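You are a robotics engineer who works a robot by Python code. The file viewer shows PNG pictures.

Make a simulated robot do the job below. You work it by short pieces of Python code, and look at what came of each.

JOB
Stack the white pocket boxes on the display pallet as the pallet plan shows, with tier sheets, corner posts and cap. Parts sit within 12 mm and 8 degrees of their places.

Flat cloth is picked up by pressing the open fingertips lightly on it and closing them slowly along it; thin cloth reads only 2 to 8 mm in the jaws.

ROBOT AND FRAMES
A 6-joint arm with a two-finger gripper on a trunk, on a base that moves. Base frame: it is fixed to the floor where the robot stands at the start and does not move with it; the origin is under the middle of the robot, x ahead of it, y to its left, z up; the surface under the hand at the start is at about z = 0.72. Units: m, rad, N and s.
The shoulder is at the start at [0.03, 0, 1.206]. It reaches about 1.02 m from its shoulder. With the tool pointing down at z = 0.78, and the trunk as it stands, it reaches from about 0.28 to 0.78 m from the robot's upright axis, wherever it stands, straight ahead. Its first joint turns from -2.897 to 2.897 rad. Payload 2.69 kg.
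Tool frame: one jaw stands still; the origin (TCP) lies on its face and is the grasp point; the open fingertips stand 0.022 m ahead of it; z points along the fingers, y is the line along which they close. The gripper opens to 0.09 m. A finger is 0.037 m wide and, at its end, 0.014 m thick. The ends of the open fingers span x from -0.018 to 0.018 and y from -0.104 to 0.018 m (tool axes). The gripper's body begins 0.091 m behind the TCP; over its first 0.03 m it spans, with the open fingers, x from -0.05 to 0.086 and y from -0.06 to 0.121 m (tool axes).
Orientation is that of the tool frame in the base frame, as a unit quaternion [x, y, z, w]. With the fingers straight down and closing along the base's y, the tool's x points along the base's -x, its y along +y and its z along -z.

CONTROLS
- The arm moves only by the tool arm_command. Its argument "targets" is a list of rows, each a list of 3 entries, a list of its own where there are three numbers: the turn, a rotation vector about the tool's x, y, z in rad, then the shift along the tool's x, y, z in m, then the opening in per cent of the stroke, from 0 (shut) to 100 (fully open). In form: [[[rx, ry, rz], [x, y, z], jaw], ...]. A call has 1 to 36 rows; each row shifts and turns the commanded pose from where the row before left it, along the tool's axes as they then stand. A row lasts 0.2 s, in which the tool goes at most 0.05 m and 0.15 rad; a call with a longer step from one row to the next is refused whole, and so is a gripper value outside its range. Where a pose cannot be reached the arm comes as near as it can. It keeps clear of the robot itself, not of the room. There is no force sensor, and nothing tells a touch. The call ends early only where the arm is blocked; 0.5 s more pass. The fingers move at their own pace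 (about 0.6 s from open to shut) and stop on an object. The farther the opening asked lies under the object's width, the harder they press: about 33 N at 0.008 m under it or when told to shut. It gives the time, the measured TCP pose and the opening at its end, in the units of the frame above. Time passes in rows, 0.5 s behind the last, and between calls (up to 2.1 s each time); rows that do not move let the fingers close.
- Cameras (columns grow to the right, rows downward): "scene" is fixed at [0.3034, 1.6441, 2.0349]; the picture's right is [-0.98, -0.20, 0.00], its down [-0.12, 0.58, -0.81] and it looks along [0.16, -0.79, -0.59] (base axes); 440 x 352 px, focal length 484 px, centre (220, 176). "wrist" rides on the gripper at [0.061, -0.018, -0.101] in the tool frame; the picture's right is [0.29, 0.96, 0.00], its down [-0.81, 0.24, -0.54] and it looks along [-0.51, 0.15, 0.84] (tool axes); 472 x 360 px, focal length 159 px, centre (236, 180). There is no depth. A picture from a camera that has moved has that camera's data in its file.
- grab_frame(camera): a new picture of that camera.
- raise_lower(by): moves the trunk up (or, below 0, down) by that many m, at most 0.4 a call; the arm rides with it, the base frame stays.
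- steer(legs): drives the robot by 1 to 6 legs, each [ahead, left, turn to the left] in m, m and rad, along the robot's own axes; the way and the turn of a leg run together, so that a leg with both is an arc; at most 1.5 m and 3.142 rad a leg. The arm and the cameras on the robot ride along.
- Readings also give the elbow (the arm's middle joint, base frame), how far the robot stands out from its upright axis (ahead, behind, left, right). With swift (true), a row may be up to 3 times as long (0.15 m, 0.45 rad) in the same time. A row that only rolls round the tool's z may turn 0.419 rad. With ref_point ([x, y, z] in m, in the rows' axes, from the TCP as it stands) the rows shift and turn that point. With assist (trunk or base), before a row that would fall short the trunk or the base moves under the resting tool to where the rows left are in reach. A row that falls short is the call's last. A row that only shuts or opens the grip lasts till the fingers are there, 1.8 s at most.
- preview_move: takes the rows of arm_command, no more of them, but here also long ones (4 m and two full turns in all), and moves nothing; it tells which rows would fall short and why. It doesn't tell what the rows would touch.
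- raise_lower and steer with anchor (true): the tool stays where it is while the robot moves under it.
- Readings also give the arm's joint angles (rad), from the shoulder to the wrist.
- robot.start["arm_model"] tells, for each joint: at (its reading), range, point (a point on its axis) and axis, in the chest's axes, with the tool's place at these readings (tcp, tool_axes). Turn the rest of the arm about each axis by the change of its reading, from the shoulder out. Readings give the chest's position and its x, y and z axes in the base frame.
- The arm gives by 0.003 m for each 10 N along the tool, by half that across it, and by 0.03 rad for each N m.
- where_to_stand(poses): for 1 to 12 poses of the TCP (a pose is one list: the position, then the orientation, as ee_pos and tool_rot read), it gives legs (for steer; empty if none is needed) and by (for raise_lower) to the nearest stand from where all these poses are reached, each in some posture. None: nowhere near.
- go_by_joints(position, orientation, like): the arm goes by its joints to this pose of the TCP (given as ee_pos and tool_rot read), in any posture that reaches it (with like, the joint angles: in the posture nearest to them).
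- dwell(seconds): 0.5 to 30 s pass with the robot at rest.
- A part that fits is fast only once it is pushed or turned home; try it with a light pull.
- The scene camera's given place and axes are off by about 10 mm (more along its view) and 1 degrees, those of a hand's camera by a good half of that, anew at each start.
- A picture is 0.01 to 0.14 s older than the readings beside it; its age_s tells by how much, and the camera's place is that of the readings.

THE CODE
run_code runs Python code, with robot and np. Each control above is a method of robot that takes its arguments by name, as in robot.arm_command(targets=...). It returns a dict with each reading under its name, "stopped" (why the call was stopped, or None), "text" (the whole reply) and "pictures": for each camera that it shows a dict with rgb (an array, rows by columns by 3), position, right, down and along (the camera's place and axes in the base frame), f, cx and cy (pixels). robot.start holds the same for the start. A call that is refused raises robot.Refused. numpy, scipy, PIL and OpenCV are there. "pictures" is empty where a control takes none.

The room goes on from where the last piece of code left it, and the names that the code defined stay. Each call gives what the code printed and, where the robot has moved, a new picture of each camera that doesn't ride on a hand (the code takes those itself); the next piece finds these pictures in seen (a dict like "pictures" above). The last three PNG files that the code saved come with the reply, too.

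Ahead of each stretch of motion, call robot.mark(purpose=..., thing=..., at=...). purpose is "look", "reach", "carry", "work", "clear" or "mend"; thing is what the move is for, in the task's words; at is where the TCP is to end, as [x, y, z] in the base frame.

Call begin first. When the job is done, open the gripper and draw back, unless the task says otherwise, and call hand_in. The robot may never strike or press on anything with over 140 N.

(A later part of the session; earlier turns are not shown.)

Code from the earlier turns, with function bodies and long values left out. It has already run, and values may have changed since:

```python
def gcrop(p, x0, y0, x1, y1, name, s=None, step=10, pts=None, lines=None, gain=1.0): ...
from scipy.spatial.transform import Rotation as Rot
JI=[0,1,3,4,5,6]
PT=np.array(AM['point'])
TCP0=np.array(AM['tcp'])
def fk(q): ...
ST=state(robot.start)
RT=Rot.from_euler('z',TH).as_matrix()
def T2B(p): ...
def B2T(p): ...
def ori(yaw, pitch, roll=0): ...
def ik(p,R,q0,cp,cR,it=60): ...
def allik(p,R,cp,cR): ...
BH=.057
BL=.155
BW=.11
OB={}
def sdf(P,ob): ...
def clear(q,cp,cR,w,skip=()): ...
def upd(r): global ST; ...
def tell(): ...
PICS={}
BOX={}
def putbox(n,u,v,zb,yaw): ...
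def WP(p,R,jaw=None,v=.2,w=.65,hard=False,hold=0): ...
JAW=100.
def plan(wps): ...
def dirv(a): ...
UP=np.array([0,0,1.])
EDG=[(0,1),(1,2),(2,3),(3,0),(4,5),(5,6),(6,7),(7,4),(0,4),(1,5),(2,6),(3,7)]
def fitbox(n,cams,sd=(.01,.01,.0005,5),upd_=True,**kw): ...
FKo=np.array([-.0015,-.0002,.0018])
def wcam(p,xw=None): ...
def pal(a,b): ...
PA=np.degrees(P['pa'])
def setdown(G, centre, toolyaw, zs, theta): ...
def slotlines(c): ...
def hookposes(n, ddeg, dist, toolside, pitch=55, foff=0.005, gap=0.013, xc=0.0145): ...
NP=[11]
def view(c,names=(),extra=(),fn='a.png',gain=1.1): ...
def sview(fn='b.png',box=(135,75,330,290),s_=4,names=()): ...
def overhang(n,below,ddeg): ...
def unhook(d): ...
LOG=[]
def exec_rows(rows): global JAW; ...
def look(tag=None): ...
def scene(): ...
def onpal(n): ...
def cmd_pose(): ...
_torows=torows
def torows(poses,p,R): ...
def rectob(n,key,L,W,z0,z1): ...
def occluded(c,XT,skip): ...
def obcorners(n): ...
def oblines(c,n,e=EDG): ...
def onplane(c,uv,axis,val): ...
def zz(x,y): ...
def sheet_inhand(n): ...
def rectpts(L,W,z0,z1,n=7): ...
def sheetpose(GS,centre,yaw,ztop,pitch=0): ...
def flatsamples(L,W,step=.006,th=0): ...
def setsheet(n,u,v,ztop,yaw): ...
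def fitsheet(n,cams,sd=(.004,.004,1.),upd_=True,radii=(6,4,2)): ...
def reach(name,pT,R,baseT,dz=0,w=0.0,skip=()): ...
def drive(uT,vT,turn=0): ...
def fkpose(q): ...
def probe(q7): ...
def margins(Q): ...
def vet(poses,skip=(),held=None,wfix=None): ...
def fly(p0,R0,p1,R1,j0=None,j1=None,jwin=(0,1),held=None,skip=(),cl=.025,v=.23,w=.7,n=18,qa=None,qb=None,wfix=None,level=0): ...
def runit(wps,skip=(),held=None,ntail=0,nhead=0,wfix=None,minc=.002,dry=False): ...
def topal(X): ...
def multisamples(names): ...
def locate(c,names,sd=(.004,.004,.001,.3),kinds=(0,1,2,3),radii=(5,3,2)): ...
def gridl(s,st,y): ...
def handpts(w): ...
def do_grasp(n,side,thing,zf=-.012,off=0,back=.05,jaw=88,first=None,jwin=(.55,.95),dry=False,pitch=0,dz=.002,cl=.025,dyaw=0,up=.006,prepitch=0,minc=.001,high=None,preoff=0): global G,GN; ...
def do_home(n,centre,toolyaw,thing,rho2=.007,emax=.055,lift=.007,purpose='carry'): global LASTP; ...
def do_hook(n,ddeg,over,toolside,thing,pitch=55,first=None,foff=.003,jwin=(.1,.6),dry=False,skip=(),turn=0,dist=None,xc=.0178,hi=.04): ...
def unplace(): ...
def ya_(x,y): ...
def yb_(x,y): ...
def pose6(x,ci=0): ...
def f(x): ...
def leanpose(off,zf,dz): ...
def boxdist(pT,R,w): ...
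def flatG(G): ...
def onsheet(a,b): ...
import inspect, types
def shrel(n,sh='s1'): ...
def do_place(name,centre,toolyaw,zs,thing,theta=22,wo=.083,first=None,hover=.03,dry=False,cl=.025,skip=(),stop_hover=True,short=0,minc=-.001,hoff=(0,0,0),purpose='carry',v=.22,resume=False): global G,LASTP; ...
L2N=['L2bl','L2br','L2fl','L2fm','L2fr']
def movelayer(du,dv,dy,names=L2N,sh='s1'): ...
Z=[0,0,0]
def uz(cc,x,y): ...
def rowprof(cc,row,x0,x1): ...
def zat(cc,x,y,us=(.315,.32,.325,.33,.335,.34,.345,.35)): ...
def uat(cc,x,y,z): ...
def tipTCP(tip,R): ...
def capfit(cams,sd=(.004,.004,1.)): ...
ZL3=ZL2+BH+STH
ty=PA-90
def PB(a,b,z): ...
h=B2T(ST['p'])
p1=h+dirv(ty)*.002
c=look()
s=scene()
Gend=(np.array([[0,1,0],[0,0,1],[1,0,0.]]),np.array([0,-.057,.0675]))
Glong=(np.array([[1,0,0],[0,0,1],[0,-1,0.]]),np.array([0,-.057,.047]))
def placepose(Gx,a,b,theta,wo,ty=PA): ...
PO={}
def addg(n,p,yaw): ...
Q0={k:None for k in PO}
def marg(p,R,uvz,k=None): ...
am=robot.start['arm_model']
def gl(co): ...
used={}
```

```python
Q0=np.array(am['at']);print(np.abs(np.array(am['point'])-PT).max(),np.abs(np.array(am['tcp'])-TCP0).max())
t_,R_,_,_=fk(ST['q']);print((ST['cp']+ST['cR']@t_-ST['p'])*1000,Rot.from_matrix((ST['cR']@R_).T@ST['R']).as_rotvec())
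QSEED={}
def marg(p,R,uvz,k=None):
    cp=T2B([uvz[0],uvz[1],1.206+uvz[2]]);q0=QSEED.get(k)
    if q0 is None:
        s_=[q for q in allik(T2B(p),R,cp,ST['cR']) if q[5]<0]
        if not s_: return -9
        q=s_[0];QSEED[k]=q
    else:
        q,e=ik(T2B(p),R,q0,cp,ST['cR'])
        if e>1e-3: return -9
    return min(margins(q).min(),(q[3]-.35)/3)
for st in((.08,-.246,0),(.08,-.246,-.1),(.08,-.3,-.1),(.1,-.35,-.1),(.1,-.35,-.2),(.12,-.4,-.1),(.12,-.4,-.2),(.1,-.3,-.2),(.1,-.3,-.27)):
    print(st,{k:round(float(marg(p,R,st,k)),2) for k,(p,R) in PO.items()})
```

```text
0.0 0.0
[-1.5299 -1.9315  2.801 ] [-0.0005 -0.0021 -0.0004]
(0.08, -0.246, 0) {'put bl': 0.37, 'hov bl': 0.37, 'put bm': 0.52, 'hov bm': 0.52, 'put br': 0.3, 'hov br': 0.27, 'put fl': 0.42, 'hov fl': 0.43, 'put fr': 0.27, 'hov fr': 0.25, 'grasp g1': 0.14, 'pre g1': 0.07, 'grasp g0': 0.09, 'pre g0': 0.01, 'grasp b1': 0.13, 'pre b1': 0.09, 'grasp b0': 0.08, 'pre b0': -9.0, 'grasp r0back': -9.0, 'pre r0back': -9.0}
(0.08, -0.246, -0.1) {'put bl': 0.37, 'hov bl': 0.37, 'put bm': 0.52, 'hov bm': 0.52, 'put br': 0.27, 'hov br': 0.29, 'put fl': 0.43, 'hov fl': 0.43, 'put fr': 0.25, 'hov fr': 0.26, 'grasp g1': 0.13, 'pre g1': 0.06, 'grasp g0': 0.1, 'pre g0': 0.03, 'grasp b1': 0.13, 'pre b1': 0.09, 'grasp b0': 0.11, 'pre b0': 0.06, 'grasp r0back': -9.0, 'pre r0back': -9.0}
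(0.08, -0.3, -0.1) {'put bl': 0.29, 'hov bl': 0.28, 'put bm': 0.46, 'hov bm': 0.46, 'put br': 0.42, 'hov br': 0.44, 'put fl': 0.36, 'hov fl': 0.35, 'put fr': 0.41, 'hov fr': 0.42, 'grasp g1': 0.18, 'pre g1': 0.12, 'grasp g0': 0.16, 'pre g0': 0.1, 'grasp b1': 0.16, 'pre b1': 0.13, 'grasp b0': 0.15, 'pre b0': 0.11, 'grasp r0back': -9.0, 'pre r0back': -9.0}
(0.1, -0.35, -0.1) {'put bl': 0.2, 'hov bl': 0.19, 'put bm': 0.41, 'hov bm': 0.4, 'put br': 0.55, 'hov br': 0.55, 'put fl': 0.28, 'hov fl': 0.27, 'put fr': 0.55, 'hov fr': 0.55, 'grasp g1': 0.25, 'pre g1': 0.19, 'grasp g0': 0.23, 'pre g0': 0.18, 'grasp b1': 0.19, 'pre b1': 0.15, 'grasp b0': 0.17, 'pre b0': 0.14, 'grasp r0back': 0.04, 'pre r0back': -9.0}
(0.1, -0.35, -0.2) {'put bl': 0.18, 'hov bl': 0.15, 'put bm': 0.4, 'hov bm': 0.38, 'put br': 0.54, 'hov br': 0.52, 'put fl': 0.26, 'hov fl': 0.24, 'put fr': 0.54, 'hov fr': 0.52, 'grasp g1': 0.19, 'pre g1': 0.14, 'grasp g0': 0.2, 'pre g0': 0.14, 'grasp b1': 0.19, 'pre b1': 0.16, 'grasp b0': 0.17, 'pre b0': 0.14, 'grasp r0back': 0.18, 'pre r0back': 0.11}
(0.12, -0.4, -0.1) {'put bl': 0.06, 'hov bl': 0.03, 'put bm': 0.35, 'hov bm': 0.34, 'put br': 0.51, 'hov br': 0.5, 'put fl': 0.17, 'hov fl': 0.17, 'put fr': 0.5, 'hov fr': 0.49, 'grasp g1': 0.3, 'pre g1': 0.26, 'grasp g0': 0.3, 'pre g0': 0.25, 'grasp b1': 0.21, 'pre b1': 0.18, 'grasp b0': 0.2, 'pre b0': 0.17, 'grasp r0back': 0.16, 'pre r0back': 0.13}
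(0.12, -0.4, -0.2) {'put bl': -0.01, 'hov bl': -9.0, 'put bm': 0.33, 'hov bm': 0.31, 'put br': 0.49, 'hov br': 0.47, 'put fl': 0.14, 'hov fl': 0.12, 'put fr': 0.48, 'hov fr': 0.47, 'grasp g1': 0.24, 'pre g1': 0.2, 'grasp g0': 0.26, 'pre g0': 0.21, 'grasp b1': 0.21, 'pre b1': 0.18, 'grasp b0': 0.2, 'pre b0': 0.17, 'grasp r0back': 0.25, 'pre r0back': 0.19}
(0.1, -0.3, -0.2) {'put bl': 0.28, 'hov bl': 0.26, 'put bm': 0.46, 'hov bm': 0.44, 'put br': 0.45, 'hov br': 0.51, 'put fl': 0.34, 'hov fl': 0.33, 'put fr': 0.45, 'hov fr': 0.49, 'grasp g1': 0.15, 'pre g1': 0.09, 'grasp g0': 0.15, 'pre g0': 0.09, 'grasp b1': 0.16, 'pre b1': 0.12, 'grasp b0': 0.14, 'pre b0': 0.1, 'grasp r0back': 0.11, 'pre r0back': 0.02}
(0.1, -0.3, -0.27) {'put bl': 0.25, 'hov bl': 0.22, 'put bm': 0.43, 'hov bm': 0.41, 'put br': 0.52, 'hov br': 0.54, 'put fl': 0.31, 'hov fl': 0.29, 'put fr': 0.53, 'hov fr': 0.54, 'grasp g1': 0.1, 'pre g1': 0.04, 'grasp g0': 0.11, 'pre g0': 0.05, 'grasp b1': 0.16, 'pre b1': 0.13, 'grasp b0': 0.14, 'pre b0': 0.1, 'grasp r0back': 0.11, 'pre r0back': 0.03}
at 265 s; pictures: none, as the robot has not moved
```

```python
print(FKo)
def chk(name,p,R,st,w=0.,skip=()):
    cp=T2B([st[0],st[1],1.206+st[2]]);s_=[q for q in allik(T2B(p),R,cp,ST['cR']) if q[5]<0]
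    if not s_: print(name,'NO');return
    q=s_[0];print(name,np.round(q[JI],2),'m %.2f'%margins(q).min(),clear(q,cp,ST['cR'],w,skip)[:2])
for D in((.10,-.355,-.16),(.09,-.37,-.17)):
    print(D)
    for n_,dist,pts_ in(('g1',.045,(70,80)),('g0',.098,(70,80)),('b1',.036,(45,)),('b0',.067,(45,))):
        for pt in pts_:
            h0,h1,R_,d_=hookposes(n_,-90,dist,0,pt,.003,xc=.0178)
            sk=(n_,)+(('g1',) if n_!='g1' else ())+(('g0','r0') if n_[0]=='b' else ())+(('b1',) if n_=='b0' else ())
            chk(' %s %d start'%(n_,pt),h0,R_,D,skip=sk);chk(' %s %d end'%(n_,pt),h1,R_,D,skip=sk)
    sk=('g0','g1','r0')
    chk(' r0 back0',[.66,-.062,.765],ori(2,45),D,skip=sk);chk(' r0 back1',[.71,-.06,.765],ori(2,45),D,skip=sk)
    for pt in(40,50):
        chk(' r0 right0',[.781,.049,.771],ori(2,pt),D,skip=sk);chk(' r0 rightmid',[.785,-.1,.771],ori(2,pt),D,skip=sk);chk(' r0 right1',[.79,-.193,.771],ori(2,pt),D,skip=sk)
    chk(' r0 grasp',[.79,-.354,.778],ori(92,0),D,w=.08,skip=sk);chk(' r0 pre',[.79,-.40,.784],ori(92,0),D,w=.08,skip=sk)
    for k in('put bl','hov bl'): chk(' '+k,*PO[k],D,w=.06)
```

```text
[-0.0015 -0.0002  0.0018]
(0.1, -0.355, -0.16)
 g1 70 start [-0.58  0.42  2.45  1.51 -0.2   0.66] m 0.12 [(0.032, 'g0', 'mov'), (0.069, 's2', 'cam')]
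 g1 70 end [-0.42  0.38  2.53  1.05 -0.18  0.97] m 0.03 [(0.028, 'g0', 'mov'), (0.085, 'table', 'mov')]
 g1 80 start [-0.51  0.43  2.35  2.73 -0.23 -0.61] m 0.13 [(0.032, 'g0', 'mov'), (0.066, 's2', 'cam')]
 g1 80 end [-0.37  0.39  2.43  2.72 -0.17 -0.74] m 0.14 [(0.028, 'g0', 'mov'), (0.085, 'table', 'mov')]
 g0 70 start [-0.56  0.59  2.43  0.86 -0.26  1.3 ] m 0.14 [(0.028, 'table', 'mov'), (0.072, 'pallet', 'cam')]
 g0 70 end [-0.25  0.56  2.57  0.3  -0.34  1.56] m 0.00 [(0.028, 'table', 'mov'), (0.052, 'b1', 'top')]
 g0 80 start [-0.5   0.59  2.34  2.21 -0.11 -0.1 ] m 0.23 [(0.028, 'table', 'mov'), (0.069, 's1', 'cam')]
 g0 80 end [-0.21  0.55  2.46  0.81 -0.06  1.01] m 0.10 [(0.028, 'table', 'mov'), (0.036, 'b1', 'top')]
 b1 45 start [-0.27  0.63  2.28  0.65 -0.59  1.38] m 0.28 [(0.03, 'b0', 'mov'), (0.085, 'table', 'mov')]
 b1 45 end [-0.15  0.61  2.34  0.47 -0.61  1.45] m 0.22 [(0.028, 'b0', 'mov'), (0.085, 'table', 'mov')]
 b0 45 start [-0.28  0.78  2.24  0.58 -0.68  1.48] m 0.33 [(0.028, 'table', 'mov'), (0.115, 'pallet', 'cam')]
 b0 45 end [-0.08  0.77  2.33  0.34 -0.74  1.55] m 0.24 [(0.028, 'table', 'mov'), (0.15, 'self', 'wrist')]
 r0 back0 [-0.42  0.84  2.05  0.82 -0.6   1.31] m 0.52 [(0.022, 'table', 'mov'), (0.026, 'pallet', 'cam')]
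 r0 back1 [-0.36  0.88  1.91  0.86 -0.52  1.2 ] m 0.65 [(0.022, 'table', 'mov'), (0.025, 'pallet', 'cam')]
 r0 right0 [-0.46  1.05  1.5   1.27 -0.51  0.8 ] m 1.01 [(-0.039, 'L2br', 'wrist'), (-0.038, 's2', 'wrist')]
 r0 rightmid [-0.24  0.94  1.8   0.7  -0.53  1.24] m 0.77 [(0.029, 'table', 'mov'), (0.034, 'b1', 'side')]
 r0 right1 [-0.07  0.91  1.9   0.39 -0.56  1.41] m 0.67 [(-0.021, 'b1', 'hinge'), (0.002, 'b0', 'mov')]
 r0 right0 [-0.43  1.04  1.42  1.78 -0.4   0.28] m 1.02 [(-0.024, 's2', 'wrist'), (-0.023, 'L2br', 'wrist')]
 r0 rightmid [-0.21  0.92  1.72  1.06 -0.3   0.86] m 0.84 [(0.028, 'table', 'mov'), (0.035, 'b1', 'side')]
 r0 right1 [-0.05  0.88  1.83  0.59 -0.29  1.19] m 0.74 [(-0.022, 'b1', 'hinge'), (0.006, 'b0', 'mov')]
 r0 grasp [ 0.58  1.61  0.67 -1.82 -1.86  2.4 ] m 0.15 [(0.016, 'table', 'mov'), (0.066, 'b0', 'fix')]
 r0 pre [ 0.64  1.69  0.48 -1.83 -1.93  2.5 ] m 0.07 [(0.062, 'table', 'mov'), (0.098, 'b1', 'fix')]
 put bl [-1.14  1.04  0.9   1.87 -1.26  0.28] m 0.75 [(0.025, 's2', 'mov'), (0.028, 'L2fl', 'mov')]
 hov bl [-1.14  0.99  0.83  1.91 -1.29  0.16] m 0.71 [(0.085, 's2', 'mov'), (0.088, 'L2fl', 'mov')]
(0.09, -0.37, -0.17)
 g1 70 start [-0.58  0.41  2.4   1.8  -0.21  0.37] m 0.17 [(0.032, 'g0', 'mov'), (0.069, 's2', 'cam')]
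 g1 70 end [-0.44  0.37  2.48  1.41 -0.16  0.63] m 0.08 [(0.028, 'g0', 'mov'), (0.085, 'table', 'mov')]
 g1 80 start [-0.52  0.43  2.3   2.8  -0.28 -0.68] m 0.06 [(0.032, 'g0', 'mov'), (0.066, 's2', 'cam')]
 g1 80 end [-0.39  0.39  2.38  2.81 -0.23 -0.81] m 0.05 [(0.028, 'g0', 'mov'), (0.085, 'table', 'mov')]
 g0 70 start [-0.57  0.57  2.38  1.08 -0.22  1.08] m 0.18 [(0.028, 'table', 'mov'), (0.072, 'pallet', 'cam')]
 g0 70 end [-0.28  0.54  2.53  0.4  -0.28  1.48] m 0.04 [(0.028, 'table', 'mov'), (0.052, 'b1', 'top')]
 g0 80 start [-0.51  0.58  2.29  2.51 -0.16 -0.4 ] m 0.28 [(0.028, 'table', 'mov'), (0.069, 's1', 'cam')]
 g0 80 end [-0.24  0.53  2.42  1.95 -0.05 -0.1 ] m 0.14 [(0.028, 'table', 'mov'), (0.036, 'b1', 'top')]
 b1 45 start [-0.29  0.62  2.24  0.73 -0.55  1.3 ] m 0.33 [(0.03, 'b0', 'mov'), (0.085, 'table', 'mov')]
 b1 45 end [-0.18  0.59  2.3   0.54 -0.57  1.4 ] m 0.26 [(0.028, 'b0', 'mov'), (0.085, 'table', 'mov')]
 b0 45 start [-0.29  0.77  2.2   0.65 -0.64  1.42] m 0.37 [(0.028, 'table', 'mov'), (0.115, 'pallet', 'cam')]
 b0 45 end [-0.11  0.74  2.3   0.39 -0.69  1.52] m 0.27 [(0.028, 'table', 'mov'), (0.167, 'self', 'wrist')]
 r0 back0 [-0.43  0.84  2.    0.9  -0.56  1.23] m 0.57 [(0.022, 'table', 'mov'), (0.026, 'pallet', 'cam')]
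 r0 back1 [-0.38  0.88  1.86  0.95 -0.49  1.11] m 0.70 [(0.022, 'table', 'mov'), (0.025, 'pallet', 'cam')]
 r0 right0 [-0.46  1.06  1.43  1.38 -0.5   0.69] m 1.00 [(-0.039, 'L2br', 'wrist'), (-0.038, 's2', 'wrist')]
 r0 rightmid [-0.25  0.94  1.75  0.78 -0.5   1.16] m 0.82 [(0.029, 'table', 'mov'), (0.034, 'b1', 'side')]
 r0 right1 [-0.09  0.9   1.86  0.46 -0.52  1.36] m 0.70 [(-0.021, 'b1', 'hinge'), (0.002, 'b0', 'mov')]
 r0 right0 [-0.44  1.05  1.35  1.91 -0.42  0.15] m 0.95 [(-0.024, 's2', 'wrist'), (-0.023, 'L2br', 'wrist')]
 r0 rightmid [-0.23  0.92  1.67  1.23 -0.29  0.69] m 0.90 [(0.028, 'table', 'mov'), (0.035, 'b1', 'side')]
 r0 right1 [-0.07  0.87  1.78  0.74 -0.26  1.06] m 0.78 [(-0.022, 'b1', 'hinge'), (0.006, 'b0', 'mov')]
 r0 grasp [ 0.56  1.6   0.66 -1.8  -1.84  2.42] m 0.16 [(0.016, 'table', 'mov'), (0.066, 'b0', 'fix')]
 r0 pre [ 0.62  1.67  0.48 -1.81 -1.92  2.52] m 0.09 [(0.062, 'table', 'mov'), (0.098, 'b1', 'fix')]
 put bl [-1.13  1.1   0.75  1.9  -1.28  0.19] m 0.71 [(0.025, 's2', 'mov'), (0.028, 'L2fl', 'mov')]
 hov bl [-1.13  1.06  0.66  1.93 -1.32  0.06] m 0.62 [(0.085, 's2', 'mov'), (0.088, 'L2fl', 'mov')]
at 265 s; pictures: none, as the robot has not moved
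```

```python
DST=(.10,-.36,-.17)
h0,h1,Rh,d_=hookposes('g1',-90,.045,0,77,.003,xc=.0178)
bT=B2T(np.r_[ST['base'][:2],0]);pre=h0+UP*.04+np.array([bT[0]-DST[0],bT[1]-DST[1],-DST[2]]);print(pre)
h=B2T(ST['p']);first=[WP(h+[0,.02,.012],ST['R'],JAW,v=.12)]
robot.mark(purpose='clear',thing='second tier sheet',at=T2B(pre).tolist())
runit(first+fly(B2T(first[-1]['p']),ST['R'],pre,Rh,JAW,0,(.2,.8)),minc=-.002)
c=look();fitsheet('s2',[c],upd_=False);s=scene();fitsheet('s2',[s],upd_=False,radii=(3,2))
view(c,extra=oblines(c,'s2',EDG[4:8])+slotlines(c),gain=1.)
print(robot.preview_move(targets=[[Z,Z,0]])['text'])
```

```text
[0.4235 0.552  1.0379]
fly viol 0.000; rows 16 dq 0.21 margin 0.13 near [(0.014, 's2', 'fix', 0), (0.019, 'L2fl', 'fix', 0), (0.023, 'L2bl', 'fix', 0), (0.03, 's1', 'mov', 0)] 
t 269.5 T [0.4237 0.5524 1.0378] yaw 10.2 pitch 77.2 roll -0.7 w 0.0 q [-0.54  0.29  0.    2.37  2.74 -0.32 -0.61] base [0.0827 0.2785] -0.003 cz 1.2061
err mm [ 0.2  0.3 -0.1]
s2 on pallet [-0.0002  0.0017] yaw -89.03 table [0.4925 0.2482] 50 55 0.11 [6.1 2.7 2.7]
s2 on pallet [-0.0007  0.0009] yaw -89.69 table [0.4921 0.2474] 184 185 0.04 [1.7 2.7 0.8]
every row is in reach
at 270 s; pictures: scene, a.png
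```

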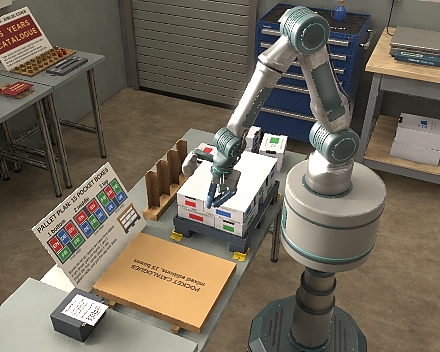

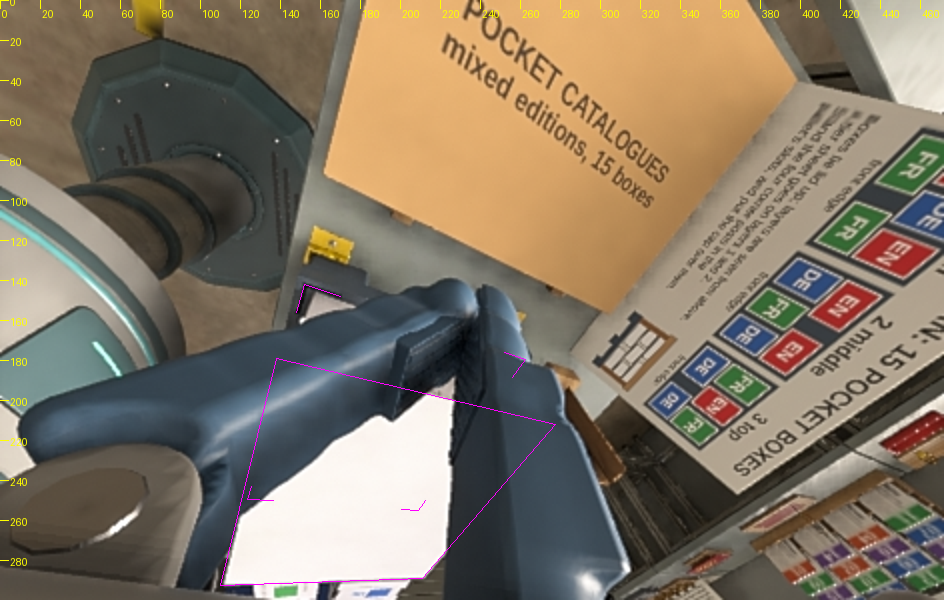

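```python
robot.mark(purpose='reach',thing='green FR box: drive to the stock and lower the trunk',at=T2B(h0+UP*.04).tolist())
drive(DST[0],DST[1])
c=look();s=scene()
for n_ in('g1','g0','b1','r0'): fitbox(n_,[c],sd=(.004,.004,.0005,2),upd_=False,radii=(6,4,2))
hT=B2T(ST['p']);print(hT)
cpl=ST['cp']-[0,0,.17];print(clear(ST['q'],cpl,ST['cR'],0)[:4])
view(c,['g1','g0','b1','r0'],oblines(c,'s2',EDG[4:8])+slotlines(c))
```

```text
t 273.2 T [ 0.4402 -0.0879  1.0392] yaw 10.2 pitch 77.2 roll -0.7 w 0.0 q [-0.54  0.29  0.    2.37  2.74 -0.32 -0.61] base [ 0.0974 -0.3601] 0.001 cz 1.2056
g1 [  0.459   -0.1934   0.7758 100.7098] change [ 0.8 -0.3  0.  -0.2] 127 / 127 med 0.1 sd [1.3 0.7 1.5 1.1]
g0 [ 0.4637 -0.1944  0.7187 99.821 ] change [-0.2 -0.1 -0.  -1.3] 70 / 81 med 0.09 sd [4.4 1.3 1.5 2.9]
b1 [ 0.6382 -0.2426  0.7758  0.3786] change [-0.   0.6  0.  -0.1] 21 / 21 med 0.07 sd [8.4 5.8 1.5 4.8]
r0 [ 0.7475 -0.0591  0.7191 92.6453] change [1.3 0.6 0.3 0.3] 221 / 222 med 0.05 sd [2.2 0.9 2.3 1. ]
[ 0.4404 -0.089   1.0381]
[(0.015, 'g1', 'mov'), (0.07, 'g0', 'mov'), (0.078, 's2', 'cam'), (0.084, 'L2fr', 'cam')]
at 273 s; pictures: scene, a.png
```

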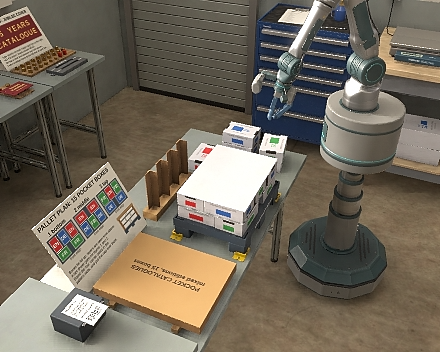

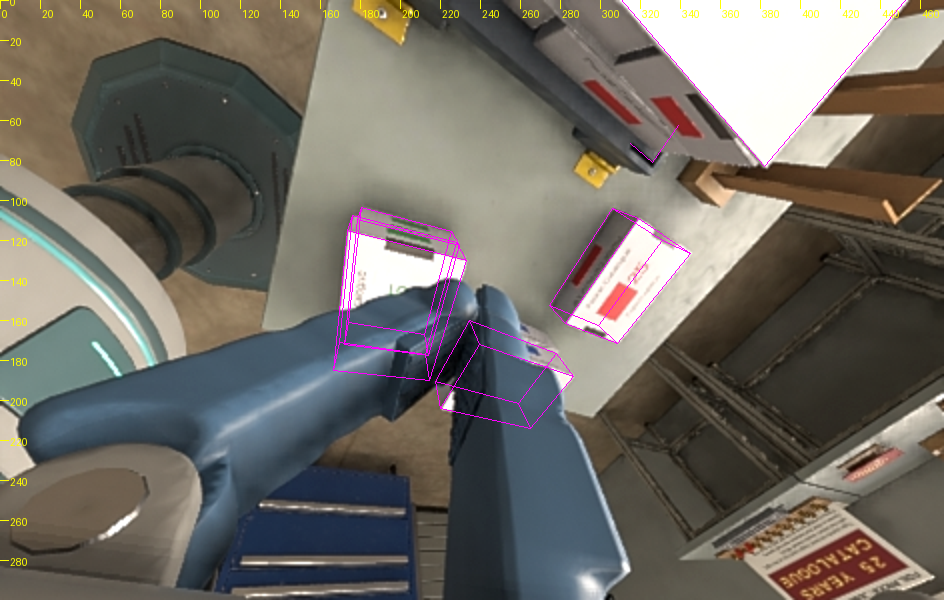

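```python
r=upd(robot.raise_lower(by=-.17));LOG.clear();tell();c=look()
fitbox('g1',[c],sd=(.003,.003,.0003,1.5),radii=(5,3,2))
dist=.044-overhang('g1','g0',-90);h0,h1,Rh,HD=hookposes('g1',-90,dist,0,77,.003,xc=.0178);print(dist,h0,B2T(ST['p']))
robot.mark(purpose='reach',thing='green FR box: slide it out to overhang',at=T2B(h1).tolist())
runit([WP(h0,Rh,0,v=.13),WP(h0+(h1-h0)*.1,Rh,0,v=.06),WP(h1,Rh,0,v=.07)],skip=('g1',))
c=look();s=scene();b=BOX['g1'].copy();b[:2]+=HD[:2]*(dist+(B2T(ST['p'])-h1)@HD);putbox('g1',*b)
fitbox('g1',[c,s],sd=(.004,.004,.0002,4),radii=(12,7,4,2));fitbox('g0',[c,s],sd=(.003,.003,.0002,2),radii=(5,3,2));view(c,['g1','g0']);print('overhang',overhang('g1','g0',-90))
do_grasp('g1',90,'green FR box',zf=-.012,first=unhook(HD),dry=True)
```

```text
t 275.9 T [ 0.44   -0.0895  0.8681] yaw 10.2 pitch 77.2 roll -0.7 w 0.0 q [-0.54  0.29  0.    2.36  2.74 -0.33 -0.61] base [ 0.0973 -0.3599] 0.001 cz 1.0351
g1 [  0.4591  -0.1937   0.7758 100.4085] change [ 0.9 -0.6 -0.  -0.5] 42 / 42 med 0.12 sd [0.8 1.9 0.9 0.8]
0.04547484041397726 [ 0.4426 -0.087   0.8279] [ 0.4402 -0.0896  0.8681]
rows 7 dq 0.11 margin 0.12 near [(0.028, 'g0', 'mov', 2), (0.069, 's2', 'cam', 1), (0.074, 'L2fr', 'cam', 1), (0.085, 'table', 'mov', 2)] 
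t 277.5 T [ 0.4529 -0.1428  0.8295] yaw 10.7 pitch 77.0 roll 0.2 w 0.0 q [-0.4   0.35  0.    2.45  2.48 -0.16 -0.47] base [ 0.0973 -0.3598] 0.001 cz 1.035
err mm [-0.2  1.4  1.6]
g1 [  0.4678  -0.2402   0.7759 101.145 ] change [ 0.6 -2.5  0.   0.7] 186 / 191 med 0.11 sd [0.7 1.3 0.5 0.9]
g0 [ 0.4638 -0.1948  0.7188 99.921 ] change [-0.  -0.5  0.  -1.2] 146 / 151 med 0.13 sd [0.8 0.3 0.6 0.7]
overhang 0.04538631082023358
fly viol 0.001; rows 26 dq 0.31 margin 0.17 near [(0.002, 'g1', 'fix', 25), (0.014, 'table', 'mov', 25), (0.02, 'g0', 'mov', 25), (0.026, 'b1', 'cam', 7)] 
every row is in reach NOT RUN
at 278 s; pictures: scene, a.png
```

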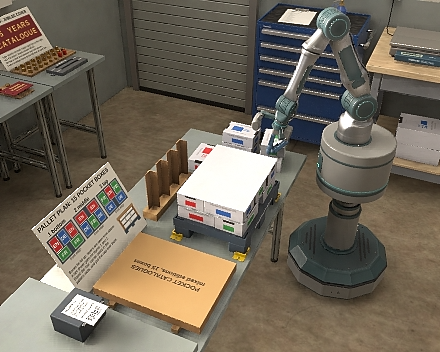

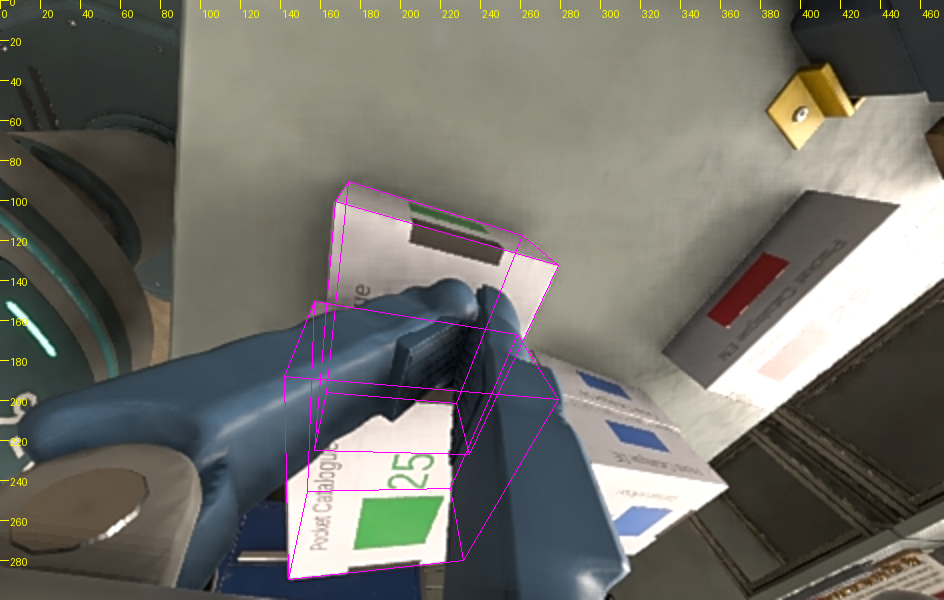

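```python
do_grasp('g1',90,'green FR box',zf=-.012,first=unhook(HD))
DEL=.011
try: do_place('L3bl',pal(.058,.125),PA,ZL3,'green FR box to layer 3, back left',theta=22,wo=.083,hover=.03,short=.006,dry=True)
except AssertionError as e: print(e)
```

```text
fly viol 0.001; rows 26 dq 0.31 margin 0.17 near [(0.002, 'g1', 'fix', 25), (0.014, 'table', 'mov', 25), (0.02, 'g0', 'mov', 25), (0.026, 'b1', 'cam', 7)] 
t 285.3 T [ 0.4816 -0.3063  0.8336] yaw 101.1 pitch -0.2 roll 0.1 w 0.0584 q [ 0.67  1.04  0.    2.02 -2.19 -1.61  1.63] base [ 0.0973 -0.3599] 0.001 cz 1.0354
T [ 0.4809 -0.3055  0.8343] aim [ 0.4804 -0.3045  0.835 ] w 0.0584
in hand change mm [-0.9  1.2  3. ] deg [ 0.2 -0.2 -0. ] 69 / 74 med 0.19 sd [0.9 0.4 1.3 1.5 1.1 0.6]
[-0.0008 -0.0575  0.0694]
set short by 0.0303, tip clear 0.0081
fly viol 0.001; rows 24 dq 0.24 margin 0.17 near [(0.014, 'b1', 'HELD', 0), (0.017, 'g0', 'mov', 0), (0.026, 's2', 'cam', 12), (0.029, 'L2fr', 'cam', 12)] 
rows 28 dq 0.24 margin 0.17 near [(0.0, 's2', 'HELD', 27), (0.004, 'L2bl', 'HELD', 27), (0.014, 'b1', 'HELD', 0), (0.017, 'g0', 'mov', 0)] 
every row is in reach NOT RUN
at 285 s; pictures: scene, a.png
```

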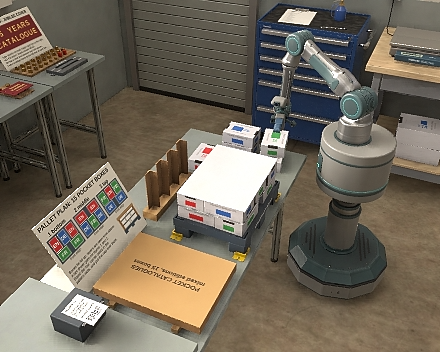

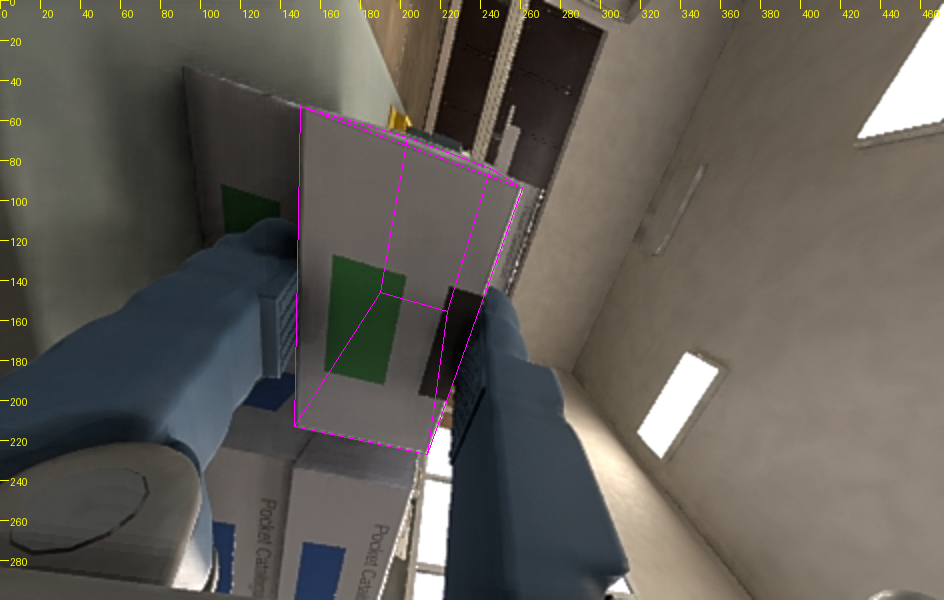

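```python
do_place('L3bl',pal(.058,.125),PA,ZL3,'green FR box to layer 3, back left',theta=22,wo=.083,hover=.03,short=.006,cl=.035)
print(onpal('L3bl'));c=look();s=scene();fitsheet('s2',[s],upd_=False,radii=(3,2));fitsheet('s2',[c],upd_=False)
```

```text
set short by 0.0303, tip clear 0.0081
fly viol 0.003; rows 27 dq 0.22 margin 0.08 near [(0.012, 'b1', 'HELD', 0), (0.023, 'g0', 'mov', 0), (0.028, 'b1', 'mov', 1), (0.03, 's2', 'HELD', 26)] 
rows 31 dq 0.22 margin 0.08 near [(0.0, 's2', 'HELD', 30), (0.004, 'L2bl', 'HELD', 30), (0.012, 'b1', 'HELD', 0), (0.023, 'g0', 'mov', 0)] 
t 291.4 T [0.4834 0.3748 1.0619] yaw 1.1 pitch 22.4 roll 0.4 w 0.0584 q [-1.15  1.    0.    0.86  1.9  -1.28  0.21] base [ 0.0973 -0.3598] 0.001 cz 1.0353
in hand change mm [ 0.6  0.2 -0.5] deg [-0.5  2.9  0.5] 75 / 81 med 0.22 sd [0.9 0.4 1.4 2.  1.1 0.7]
set short by 0.0300, tip clear 0.0079
rows 4 dq 0.04 margin 0.67 near [(0.0, 's2', 'HELD', 3), (0.004, 'L2bl', 'HELD', 3), (0.026, 's2', 'mov', 3), (0.029, 'L2fl', 'mov', 3)] 
t 294.5 T [0.4828 0.3703 1.0349] yaw -3.0 pitch 21.3 roll -2.2 w 0.0829 q [-1.15  1.07  0.    0.8   1.9  -1.34  0.2 ] base [ 0.0973 -0.3598] 0.001 cz 1.0346
set err [ 0.2 -1.6  1.8]
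L3bl off target mm [7.9 1.2] yaw -1.1 tilt -0.2 dz 0.0010 131 146 0.2 | past tip 0.0233
[ 0.0659  0.1261 -1.1092]
s2 on pallet [0.0041 0.0034] yaw -90.59 table [0.4969 0.2499] 146 149 0.06 [2.2 2.9 1. ]
s2 on pallet [0.0071 0.0017] yaw -90.37 table [0.4999 0.2483] 66 73 0.14 [2.8 0.4 0.6]
at 294 s; pictures: scene, a.png, b.png
```

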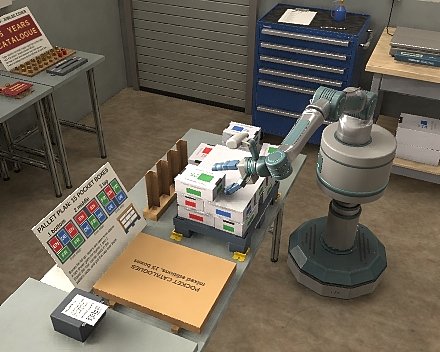

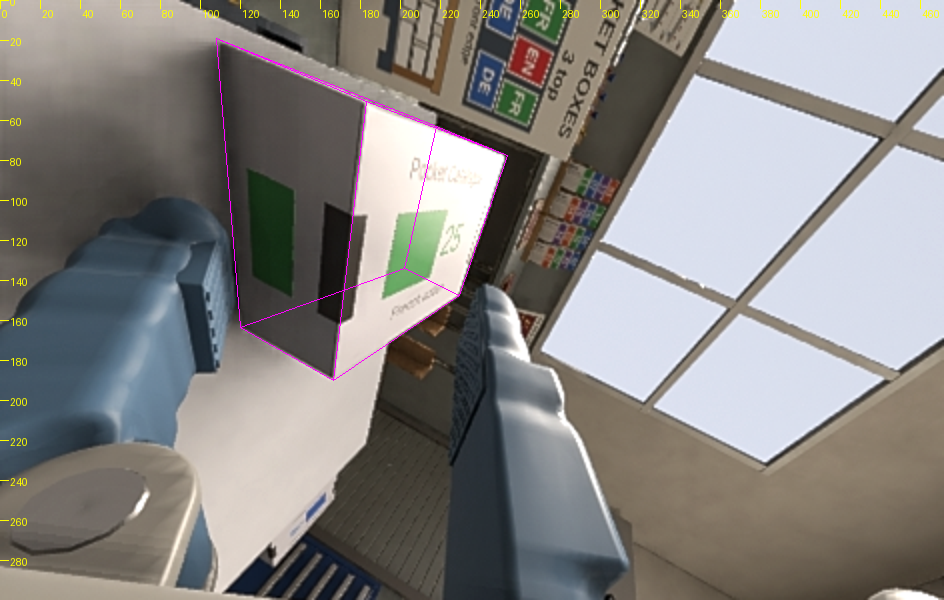

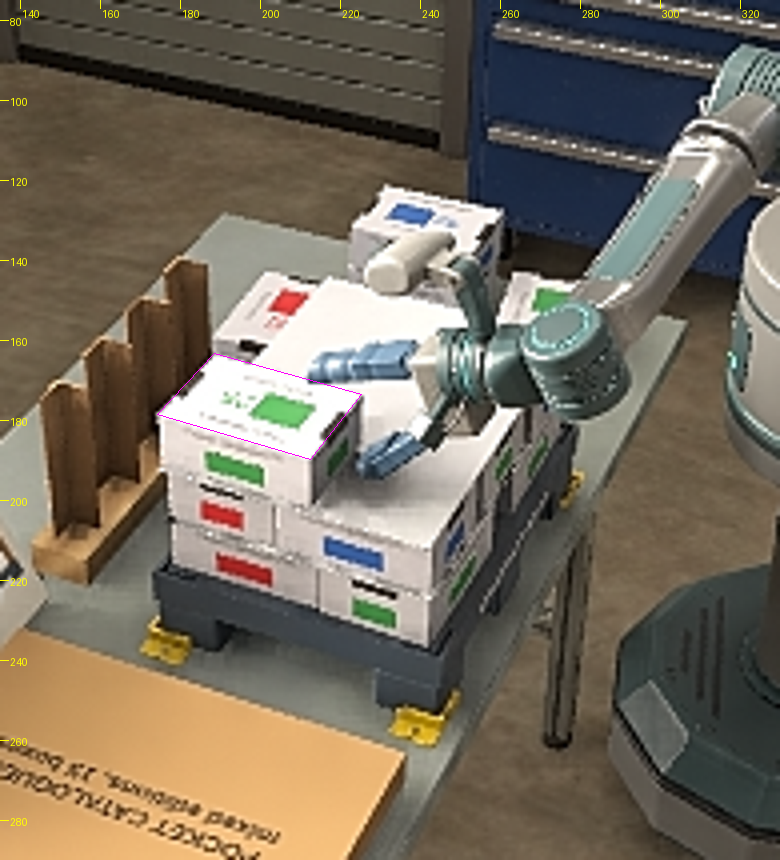

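```python
fitsheet('s2',[c,s],radii=(4,3,2));fitbox('L3bl',[c,s],sd=(.003,.003,.0003,2),radii=(5,3,2));print(shrel('L3bl','s2'))
for n_ in L2N: fitbox(n_,[s],sd=(.003,.003,.0003,2),radii=(3,2),upd_=False)
fitbox('g0',[s],sd=(.003,.003,.0002,2),radii=(3,2),upd_=False)
gcrop(c,90,0,260,300,'a.png',4,step=20,lines=oblines(c,'s2',EDG[4:8]),gain=.9)
gcrop(s,160,135,290,245,'b.png',7,step=20,lines=oblines(s,'s2',EDG[4:8]),gain=.9)
b=BOX['g0'];ty_=b[3];dg=dirv(ty_)
print('end face v',b[1]-dg[1]*BL/2,'corners',[ (np.r_[b[:2],0]-dg*BL/2+dirv(ty_+90)*k*BW/2)[:2] for k in(-1,1)])
```

```text
s2 on pallet [0.0054 0.0017] yaw -90.33 table [0.4981 0.2483] 220 227 0.15 [1.9 0.4 0.5]
L3bl [ 0.5573  0.3734  0.9259 -0.6509] change [-0.4  0.2  0.7 -0. ] 422 / 437 med 0.11 sd [0.8 1.1 0.8 0.6]
[ 0.0595  0.125  -0.7886]
L2bl [ 0.5749  0.3504  0.8648 91.9964] change [1.1 0.1 0.  1.1] 118 / 120 med 0.08 sd [5.9 2.4 0.9 4.2]
L2br [ 0.5796  0.136   0.8653 88.2446] change [ 5.2 -3.7  0.  -0.4] 95 / 98 med 0.11 sd [3.3 5.2 0.9 3.3]
L2fl [ 0.4384  0.373   0.8648 -0.6573] change [ 0.8  0.3 -0.  -1.4] 235 / 245 med 0.19 sd [1.6 2.5 0.9 2.3]
L2fm [0.4368 0.2538 0.865  0.4987] change [-2.1  8.8 -0.   0.6] 158 / 161 med 0.18 sd [2.1 4.7 0.9 2.8]
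L2fr [ 0.4336  0.1171  0.8644 -2.2607] change [-1.3 -4.3  0.  -3.1] 135 / 139 med 0.2 sd [3.3 5.5 0.9 3.5]
g0 [ 0.4631 -0.1961  0.7188 99.9903] change [-0.8 -1.3  0.   0.1] 64 / 64 med 0.06 sd [4.1 5.5 0.6 3.9]
end face v -0.27116369828584685 corners [array([ 0.5313, -0.2617]), array([ 0.423 , -0.2806])]
at 294 s; pictures: a.png, b.png
```

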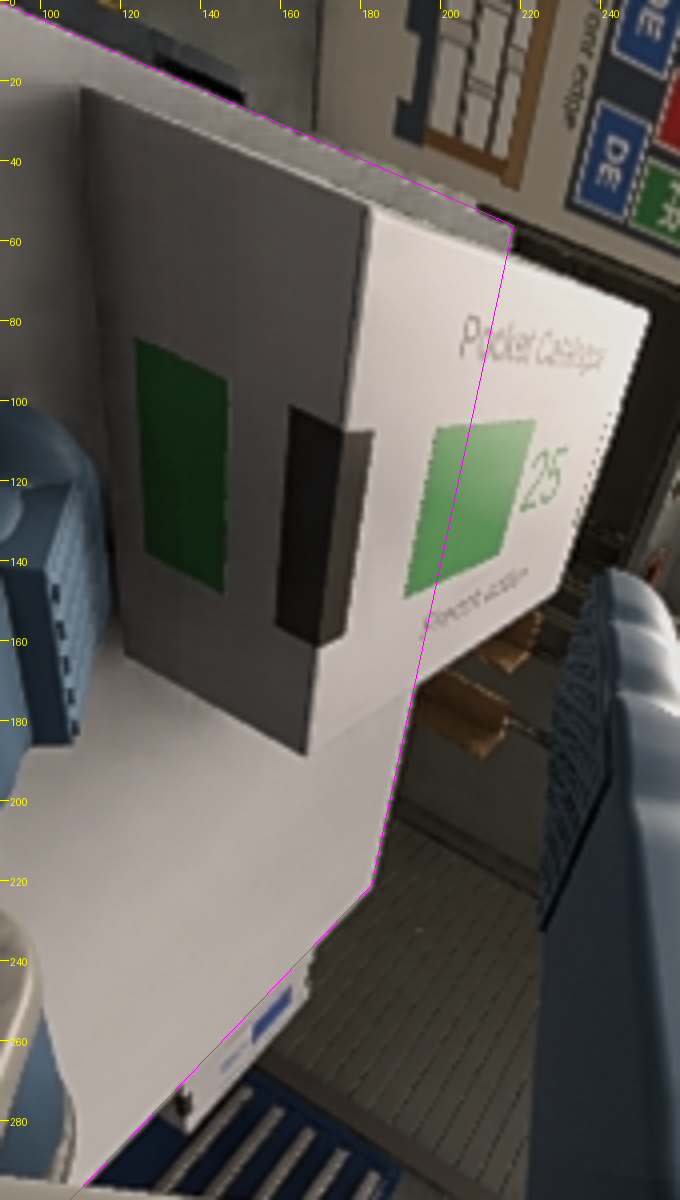

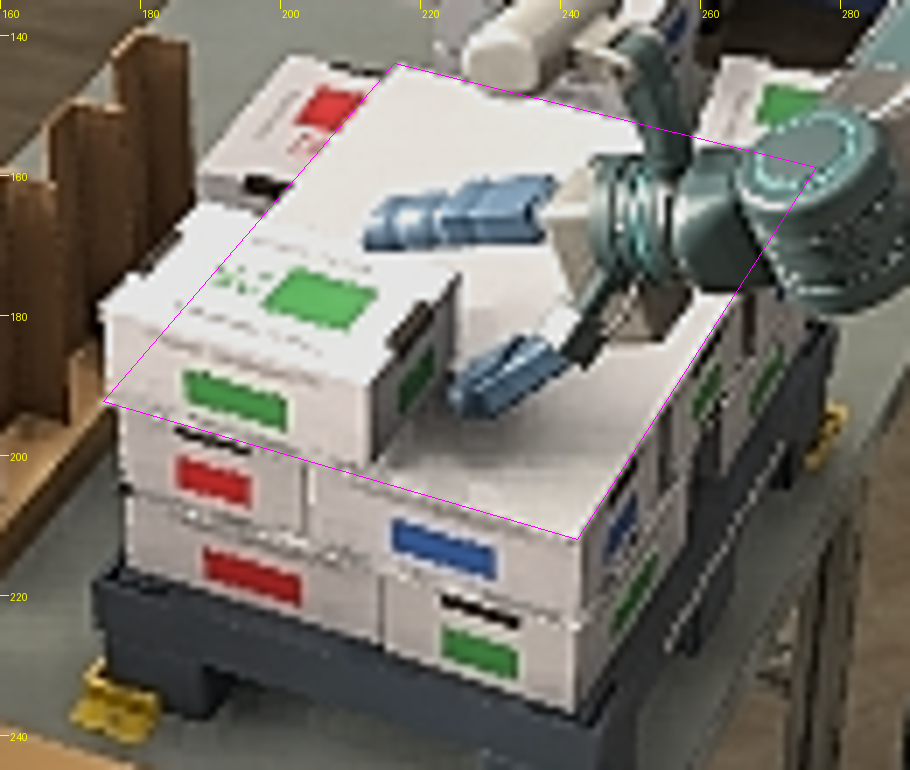

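```python
def presspose(n,yaw,inside,pitch=60,lat=0):
    b=BOX[n];k=np.round((yaw-b[3])/90);a=b[3]+90*k;half=BL/2 if k%2==0 else BW/2;R=ori(a,pitch)
    tip=np.r_[b[:2],b[2]+BH]-dirv(a)*(half-inside)+dirv(a+90)*lat
    return tipTCP(tip,R),R,a
def handclear(p,R,w,keys):
    P_,lab=handpts(w);X=(P_@R.T+T2B(p))@RT;m=np.array(lab)!='fix';return [round(float(sdf(X[m],OB[k]).min()),4) for k in keys]
pp,Rp,ya=presspose('g0',90,.074,62);print(pp,handclear(pp,Rp,.0866,('g0','table','b1')))
mv=np.array([.004,-.098,0])
first=unplace();ps=B2T(first[-1]['p'])
w1=first+fly(ps,first[-1]['R'],pp+UP*.035-dirv(ya)*.01,Rp,JAW,100,(.5,.9),cl=.03)+[WP(pp+UP*.008,Rp,100,v=.1),WP(pp-UP*.003,Rp,100,v=.035,hard=True)]
poses=plan(w1);vet(poses[:-2]);vet(plan(w1+[WP(pp-UP*.003+mv,Rp,100,v=.07)]),skip=('g0',))
print(robot.preview_move(targets=torows(poses,ST['p'],ST['R'])[:36])['text'])
```

```text
[ 0.4662 -0.2084  0.7953] [0.011, 0.019, 0.0462]
fly viol 0.000; rows 27 dq 0.25 margin 0.17 near [(0.01, 'g0', 'fix', 26), (0.016, 's2', 'mov', 0), (0.019, 'L2fl', 'mov', 0), (0.021, 'b1', 'mov', 21)] 
rows 38 dq 0.25 margin 0.17 near [(0.016, 's2', 'mov', 0), (0.017, 'table', 'mov', 28), (0.019, 'L2fl', 'mov', 0), (0.021, 'b1', 'mov', 21)] 
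every row is in reach
at 294 s; pictures: scene
```

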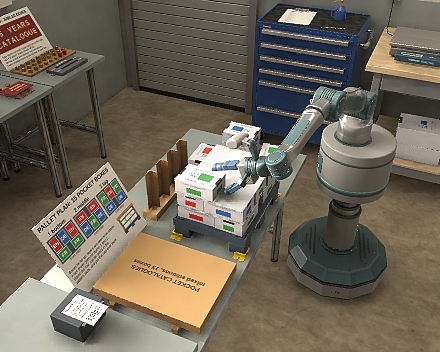

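```python
robot.mark(purpose='reach',thing='green FR box: pad on its lid',at=T2B(pp).tolist())
exec_rows(torows(poses,ST['p'],ST['R']))
c=look();h=B2T(ST['p']);print('short of aim',np.round((h-(pp-UP*.003))*1000,1));fitbox('g0',[c],sd=(.003,.003,.0003,2),radii=(5,3,2))
view(c,['g0'])
assert .0012<h[2]-(pp[2]-.003)<.006
def do_drag(n,mv,thing,v=.07,via=None,skip=()):
    h=B2T(ST['p']);robot.mark(purpose='work',thing=thing,at=T2B(h+mv).tolist())
    wps=[WP(h+m,ST['R'],JAW,v=v) for m in (via or [])]+[WP(h+mv,ST['R'],JAW,v=v)]
    poses=plan(wps);ok,cc=vet(poses,skip=(n,)+tuple(skip));assert ok and cc>.003
    exec_rows(_torows(poses,ST['p'],ST['R']))
    c=look();s=scene();dm=B2T(ST['p'])-h;b=BOX[n].copy();b[:2]+=dm[:2];putbox(n,*b);print('moved',np.round(dm,4))
    fitbox(n,[c,s],sd=(.005,.005,.0005,4),radii=(12,7,4,2));view(c,[n]);sview(box=(170,90,310,200),s_=6,names=[n])
do_drag('g0',mv,'green FR box: draw it out to overhang')
```

```text
t 300.5 T [ 0.4663 -0.2094  0.7965] yaw 99.6 pitch 61.6 roll -0.5 w 0.09 q [ 0.14  0.54  0.    2.39 -2.   -0.55  1.97] base [ 0.0973 -0.3598] 0.001 cz 1.0357
short of aim [-0.3 -0.9  3.8]
g0 [ 0.4631 -0.1932  0.7191 99.962 ] change [-0.7  1.6  0.4  0. ] 51 / 54 med 0.12 sd [1.  0.5 0.6 0.8]
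rows 9 dq 0.03 margin 0.18 near [(0.02, 'table', 'mov', 0), (0.046, 'b1', 'side', 1), (0.063, 'b0', 'mov', 0), (0.103, 'self', 'cam', 5)] 
t 302.6 T [ 0.4694 -0.3066  0.7969] yaw 99.8 pitch 61.3 roll -0.2 w 0.09 q [ 0.41  0.55  0.    2.37 -2.23 -0.61  1.94] base [ 0.0973 -0.3599] 0.001 cz 1.0355
moved [ 0.0035 -0.0979  0.0003]
g0 [  0.4661  -0.2892   0.7196 101.0771] change [-0.5  1.9  0.4  1.1] 199 / 204 med 0.08 sd [1.1 0.5 0.6 0.9]
at 303 s; pictures: scene, a.png, b.png
```

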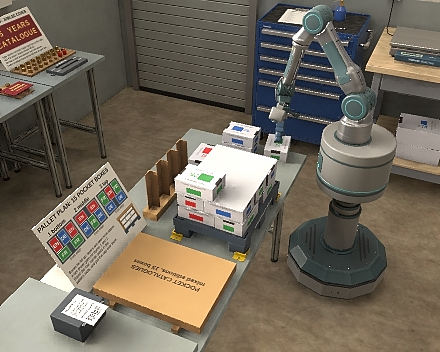

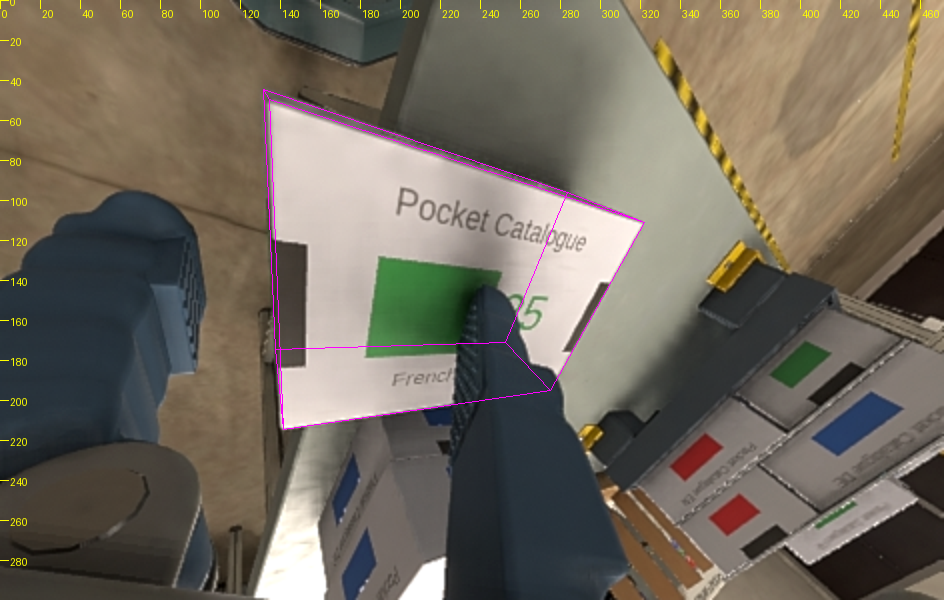

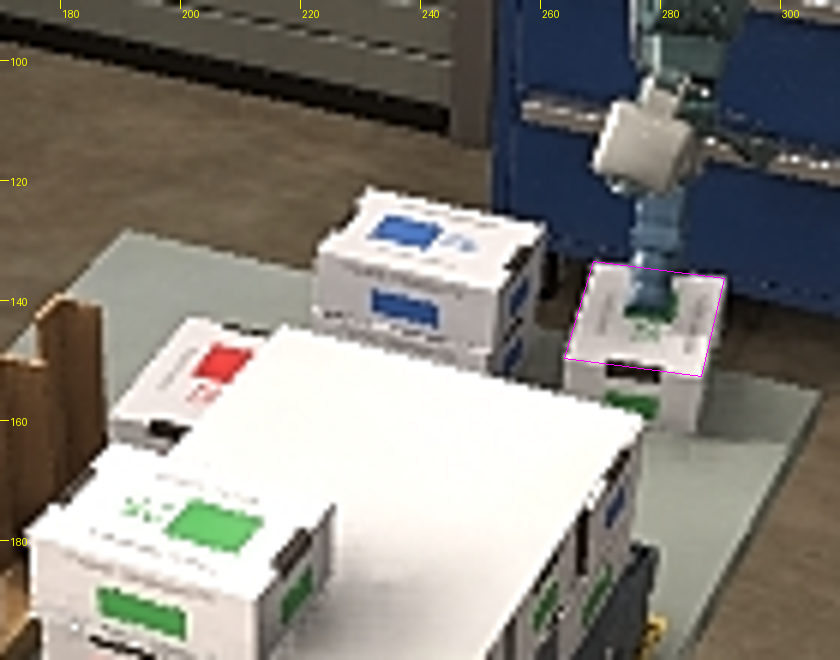

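```python
c=wcam(PICS['w%d'%(NP[0]-1)])
gcrop(c,110,0,240,70,'a.png',6,step=10,lines=oblines(c,'table',EDG[4:8]));gcrop(c,100,200,200,310,'b.png',6,step=10,lines=oblines(c,'table',EDG[4:8]))
b=BOX['g0'];putbox('g0',b[0],b[1],.7188,b[3])
def unpress(): h=B2T(ST['p']);return [WP(h+UP*.009,ST['R'],JAW,v=.06)]
do_grasp('g0',90,'green FR box',zf=-.013,first=unpress(),back=.03,cl=.015,jaw=88,jwin=(.7,1),prepitch=6,dry=True)
```

```text
fly viol 0.000; rows 9 dq 0.27 margin 0.21 near [(0.002, 'g0', 'fix', 8), (0.012, 'table', 'mov', 8), (0.072, 'b1', 'fix', 1), (0.078, 'b0', 'fix', 0)] 
every row is in reach NOT RUN
at 303 s; pictures: scene, a.png, b.png
```

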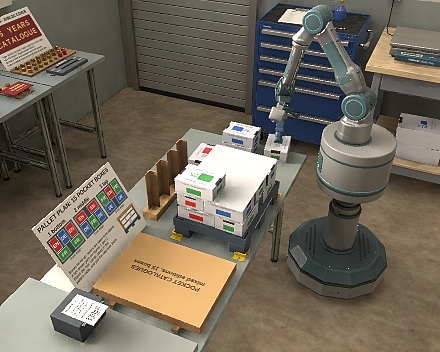

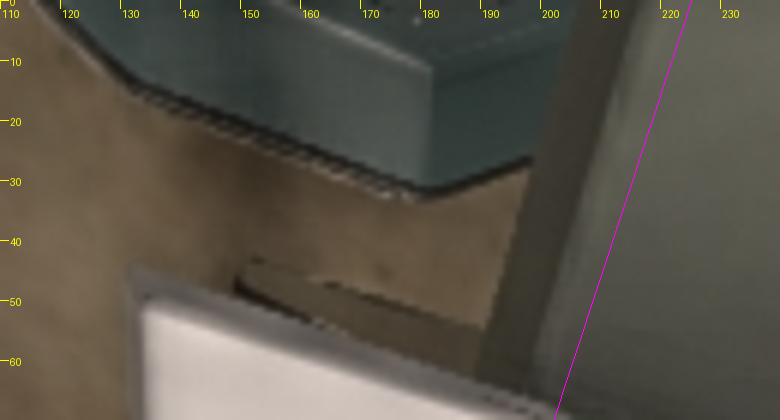

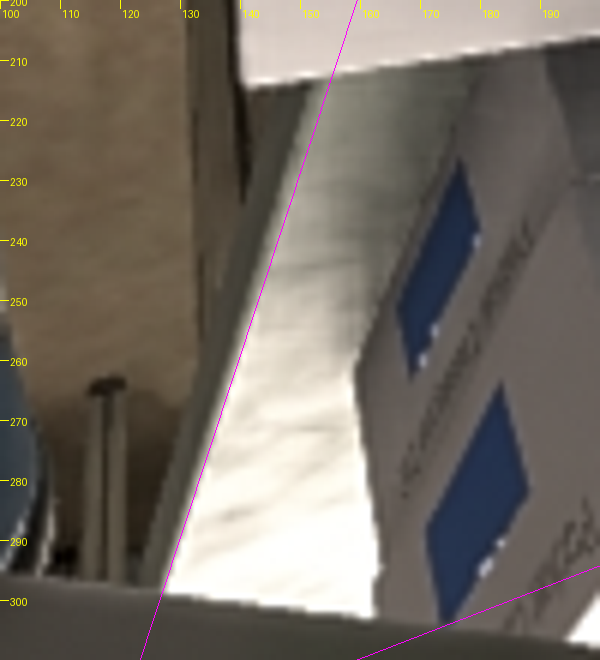

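```python
for x_,y_ in((216.5,2),(209.5,26),(199.5,58),(151.8,214),(143.3,243),(132.5,280),(127.5,297)): print(uat(c,x_,y_,.7187))
```

```text
[ 0.3745 -0.3305  0.7187]
[ 0.389  -0.3302  0.7187]
[ 0.4113 -0.3302  0.7187]
[ 0.5961 -0.3288  0.7187]
[ 0.6573 -0.3279  0.7187]
[ 0.7617 -0.3262  0.7187]
[ 0.824  -0.3253  0.7187]
at 303 s; pictures: none, as the robot has not moved
```

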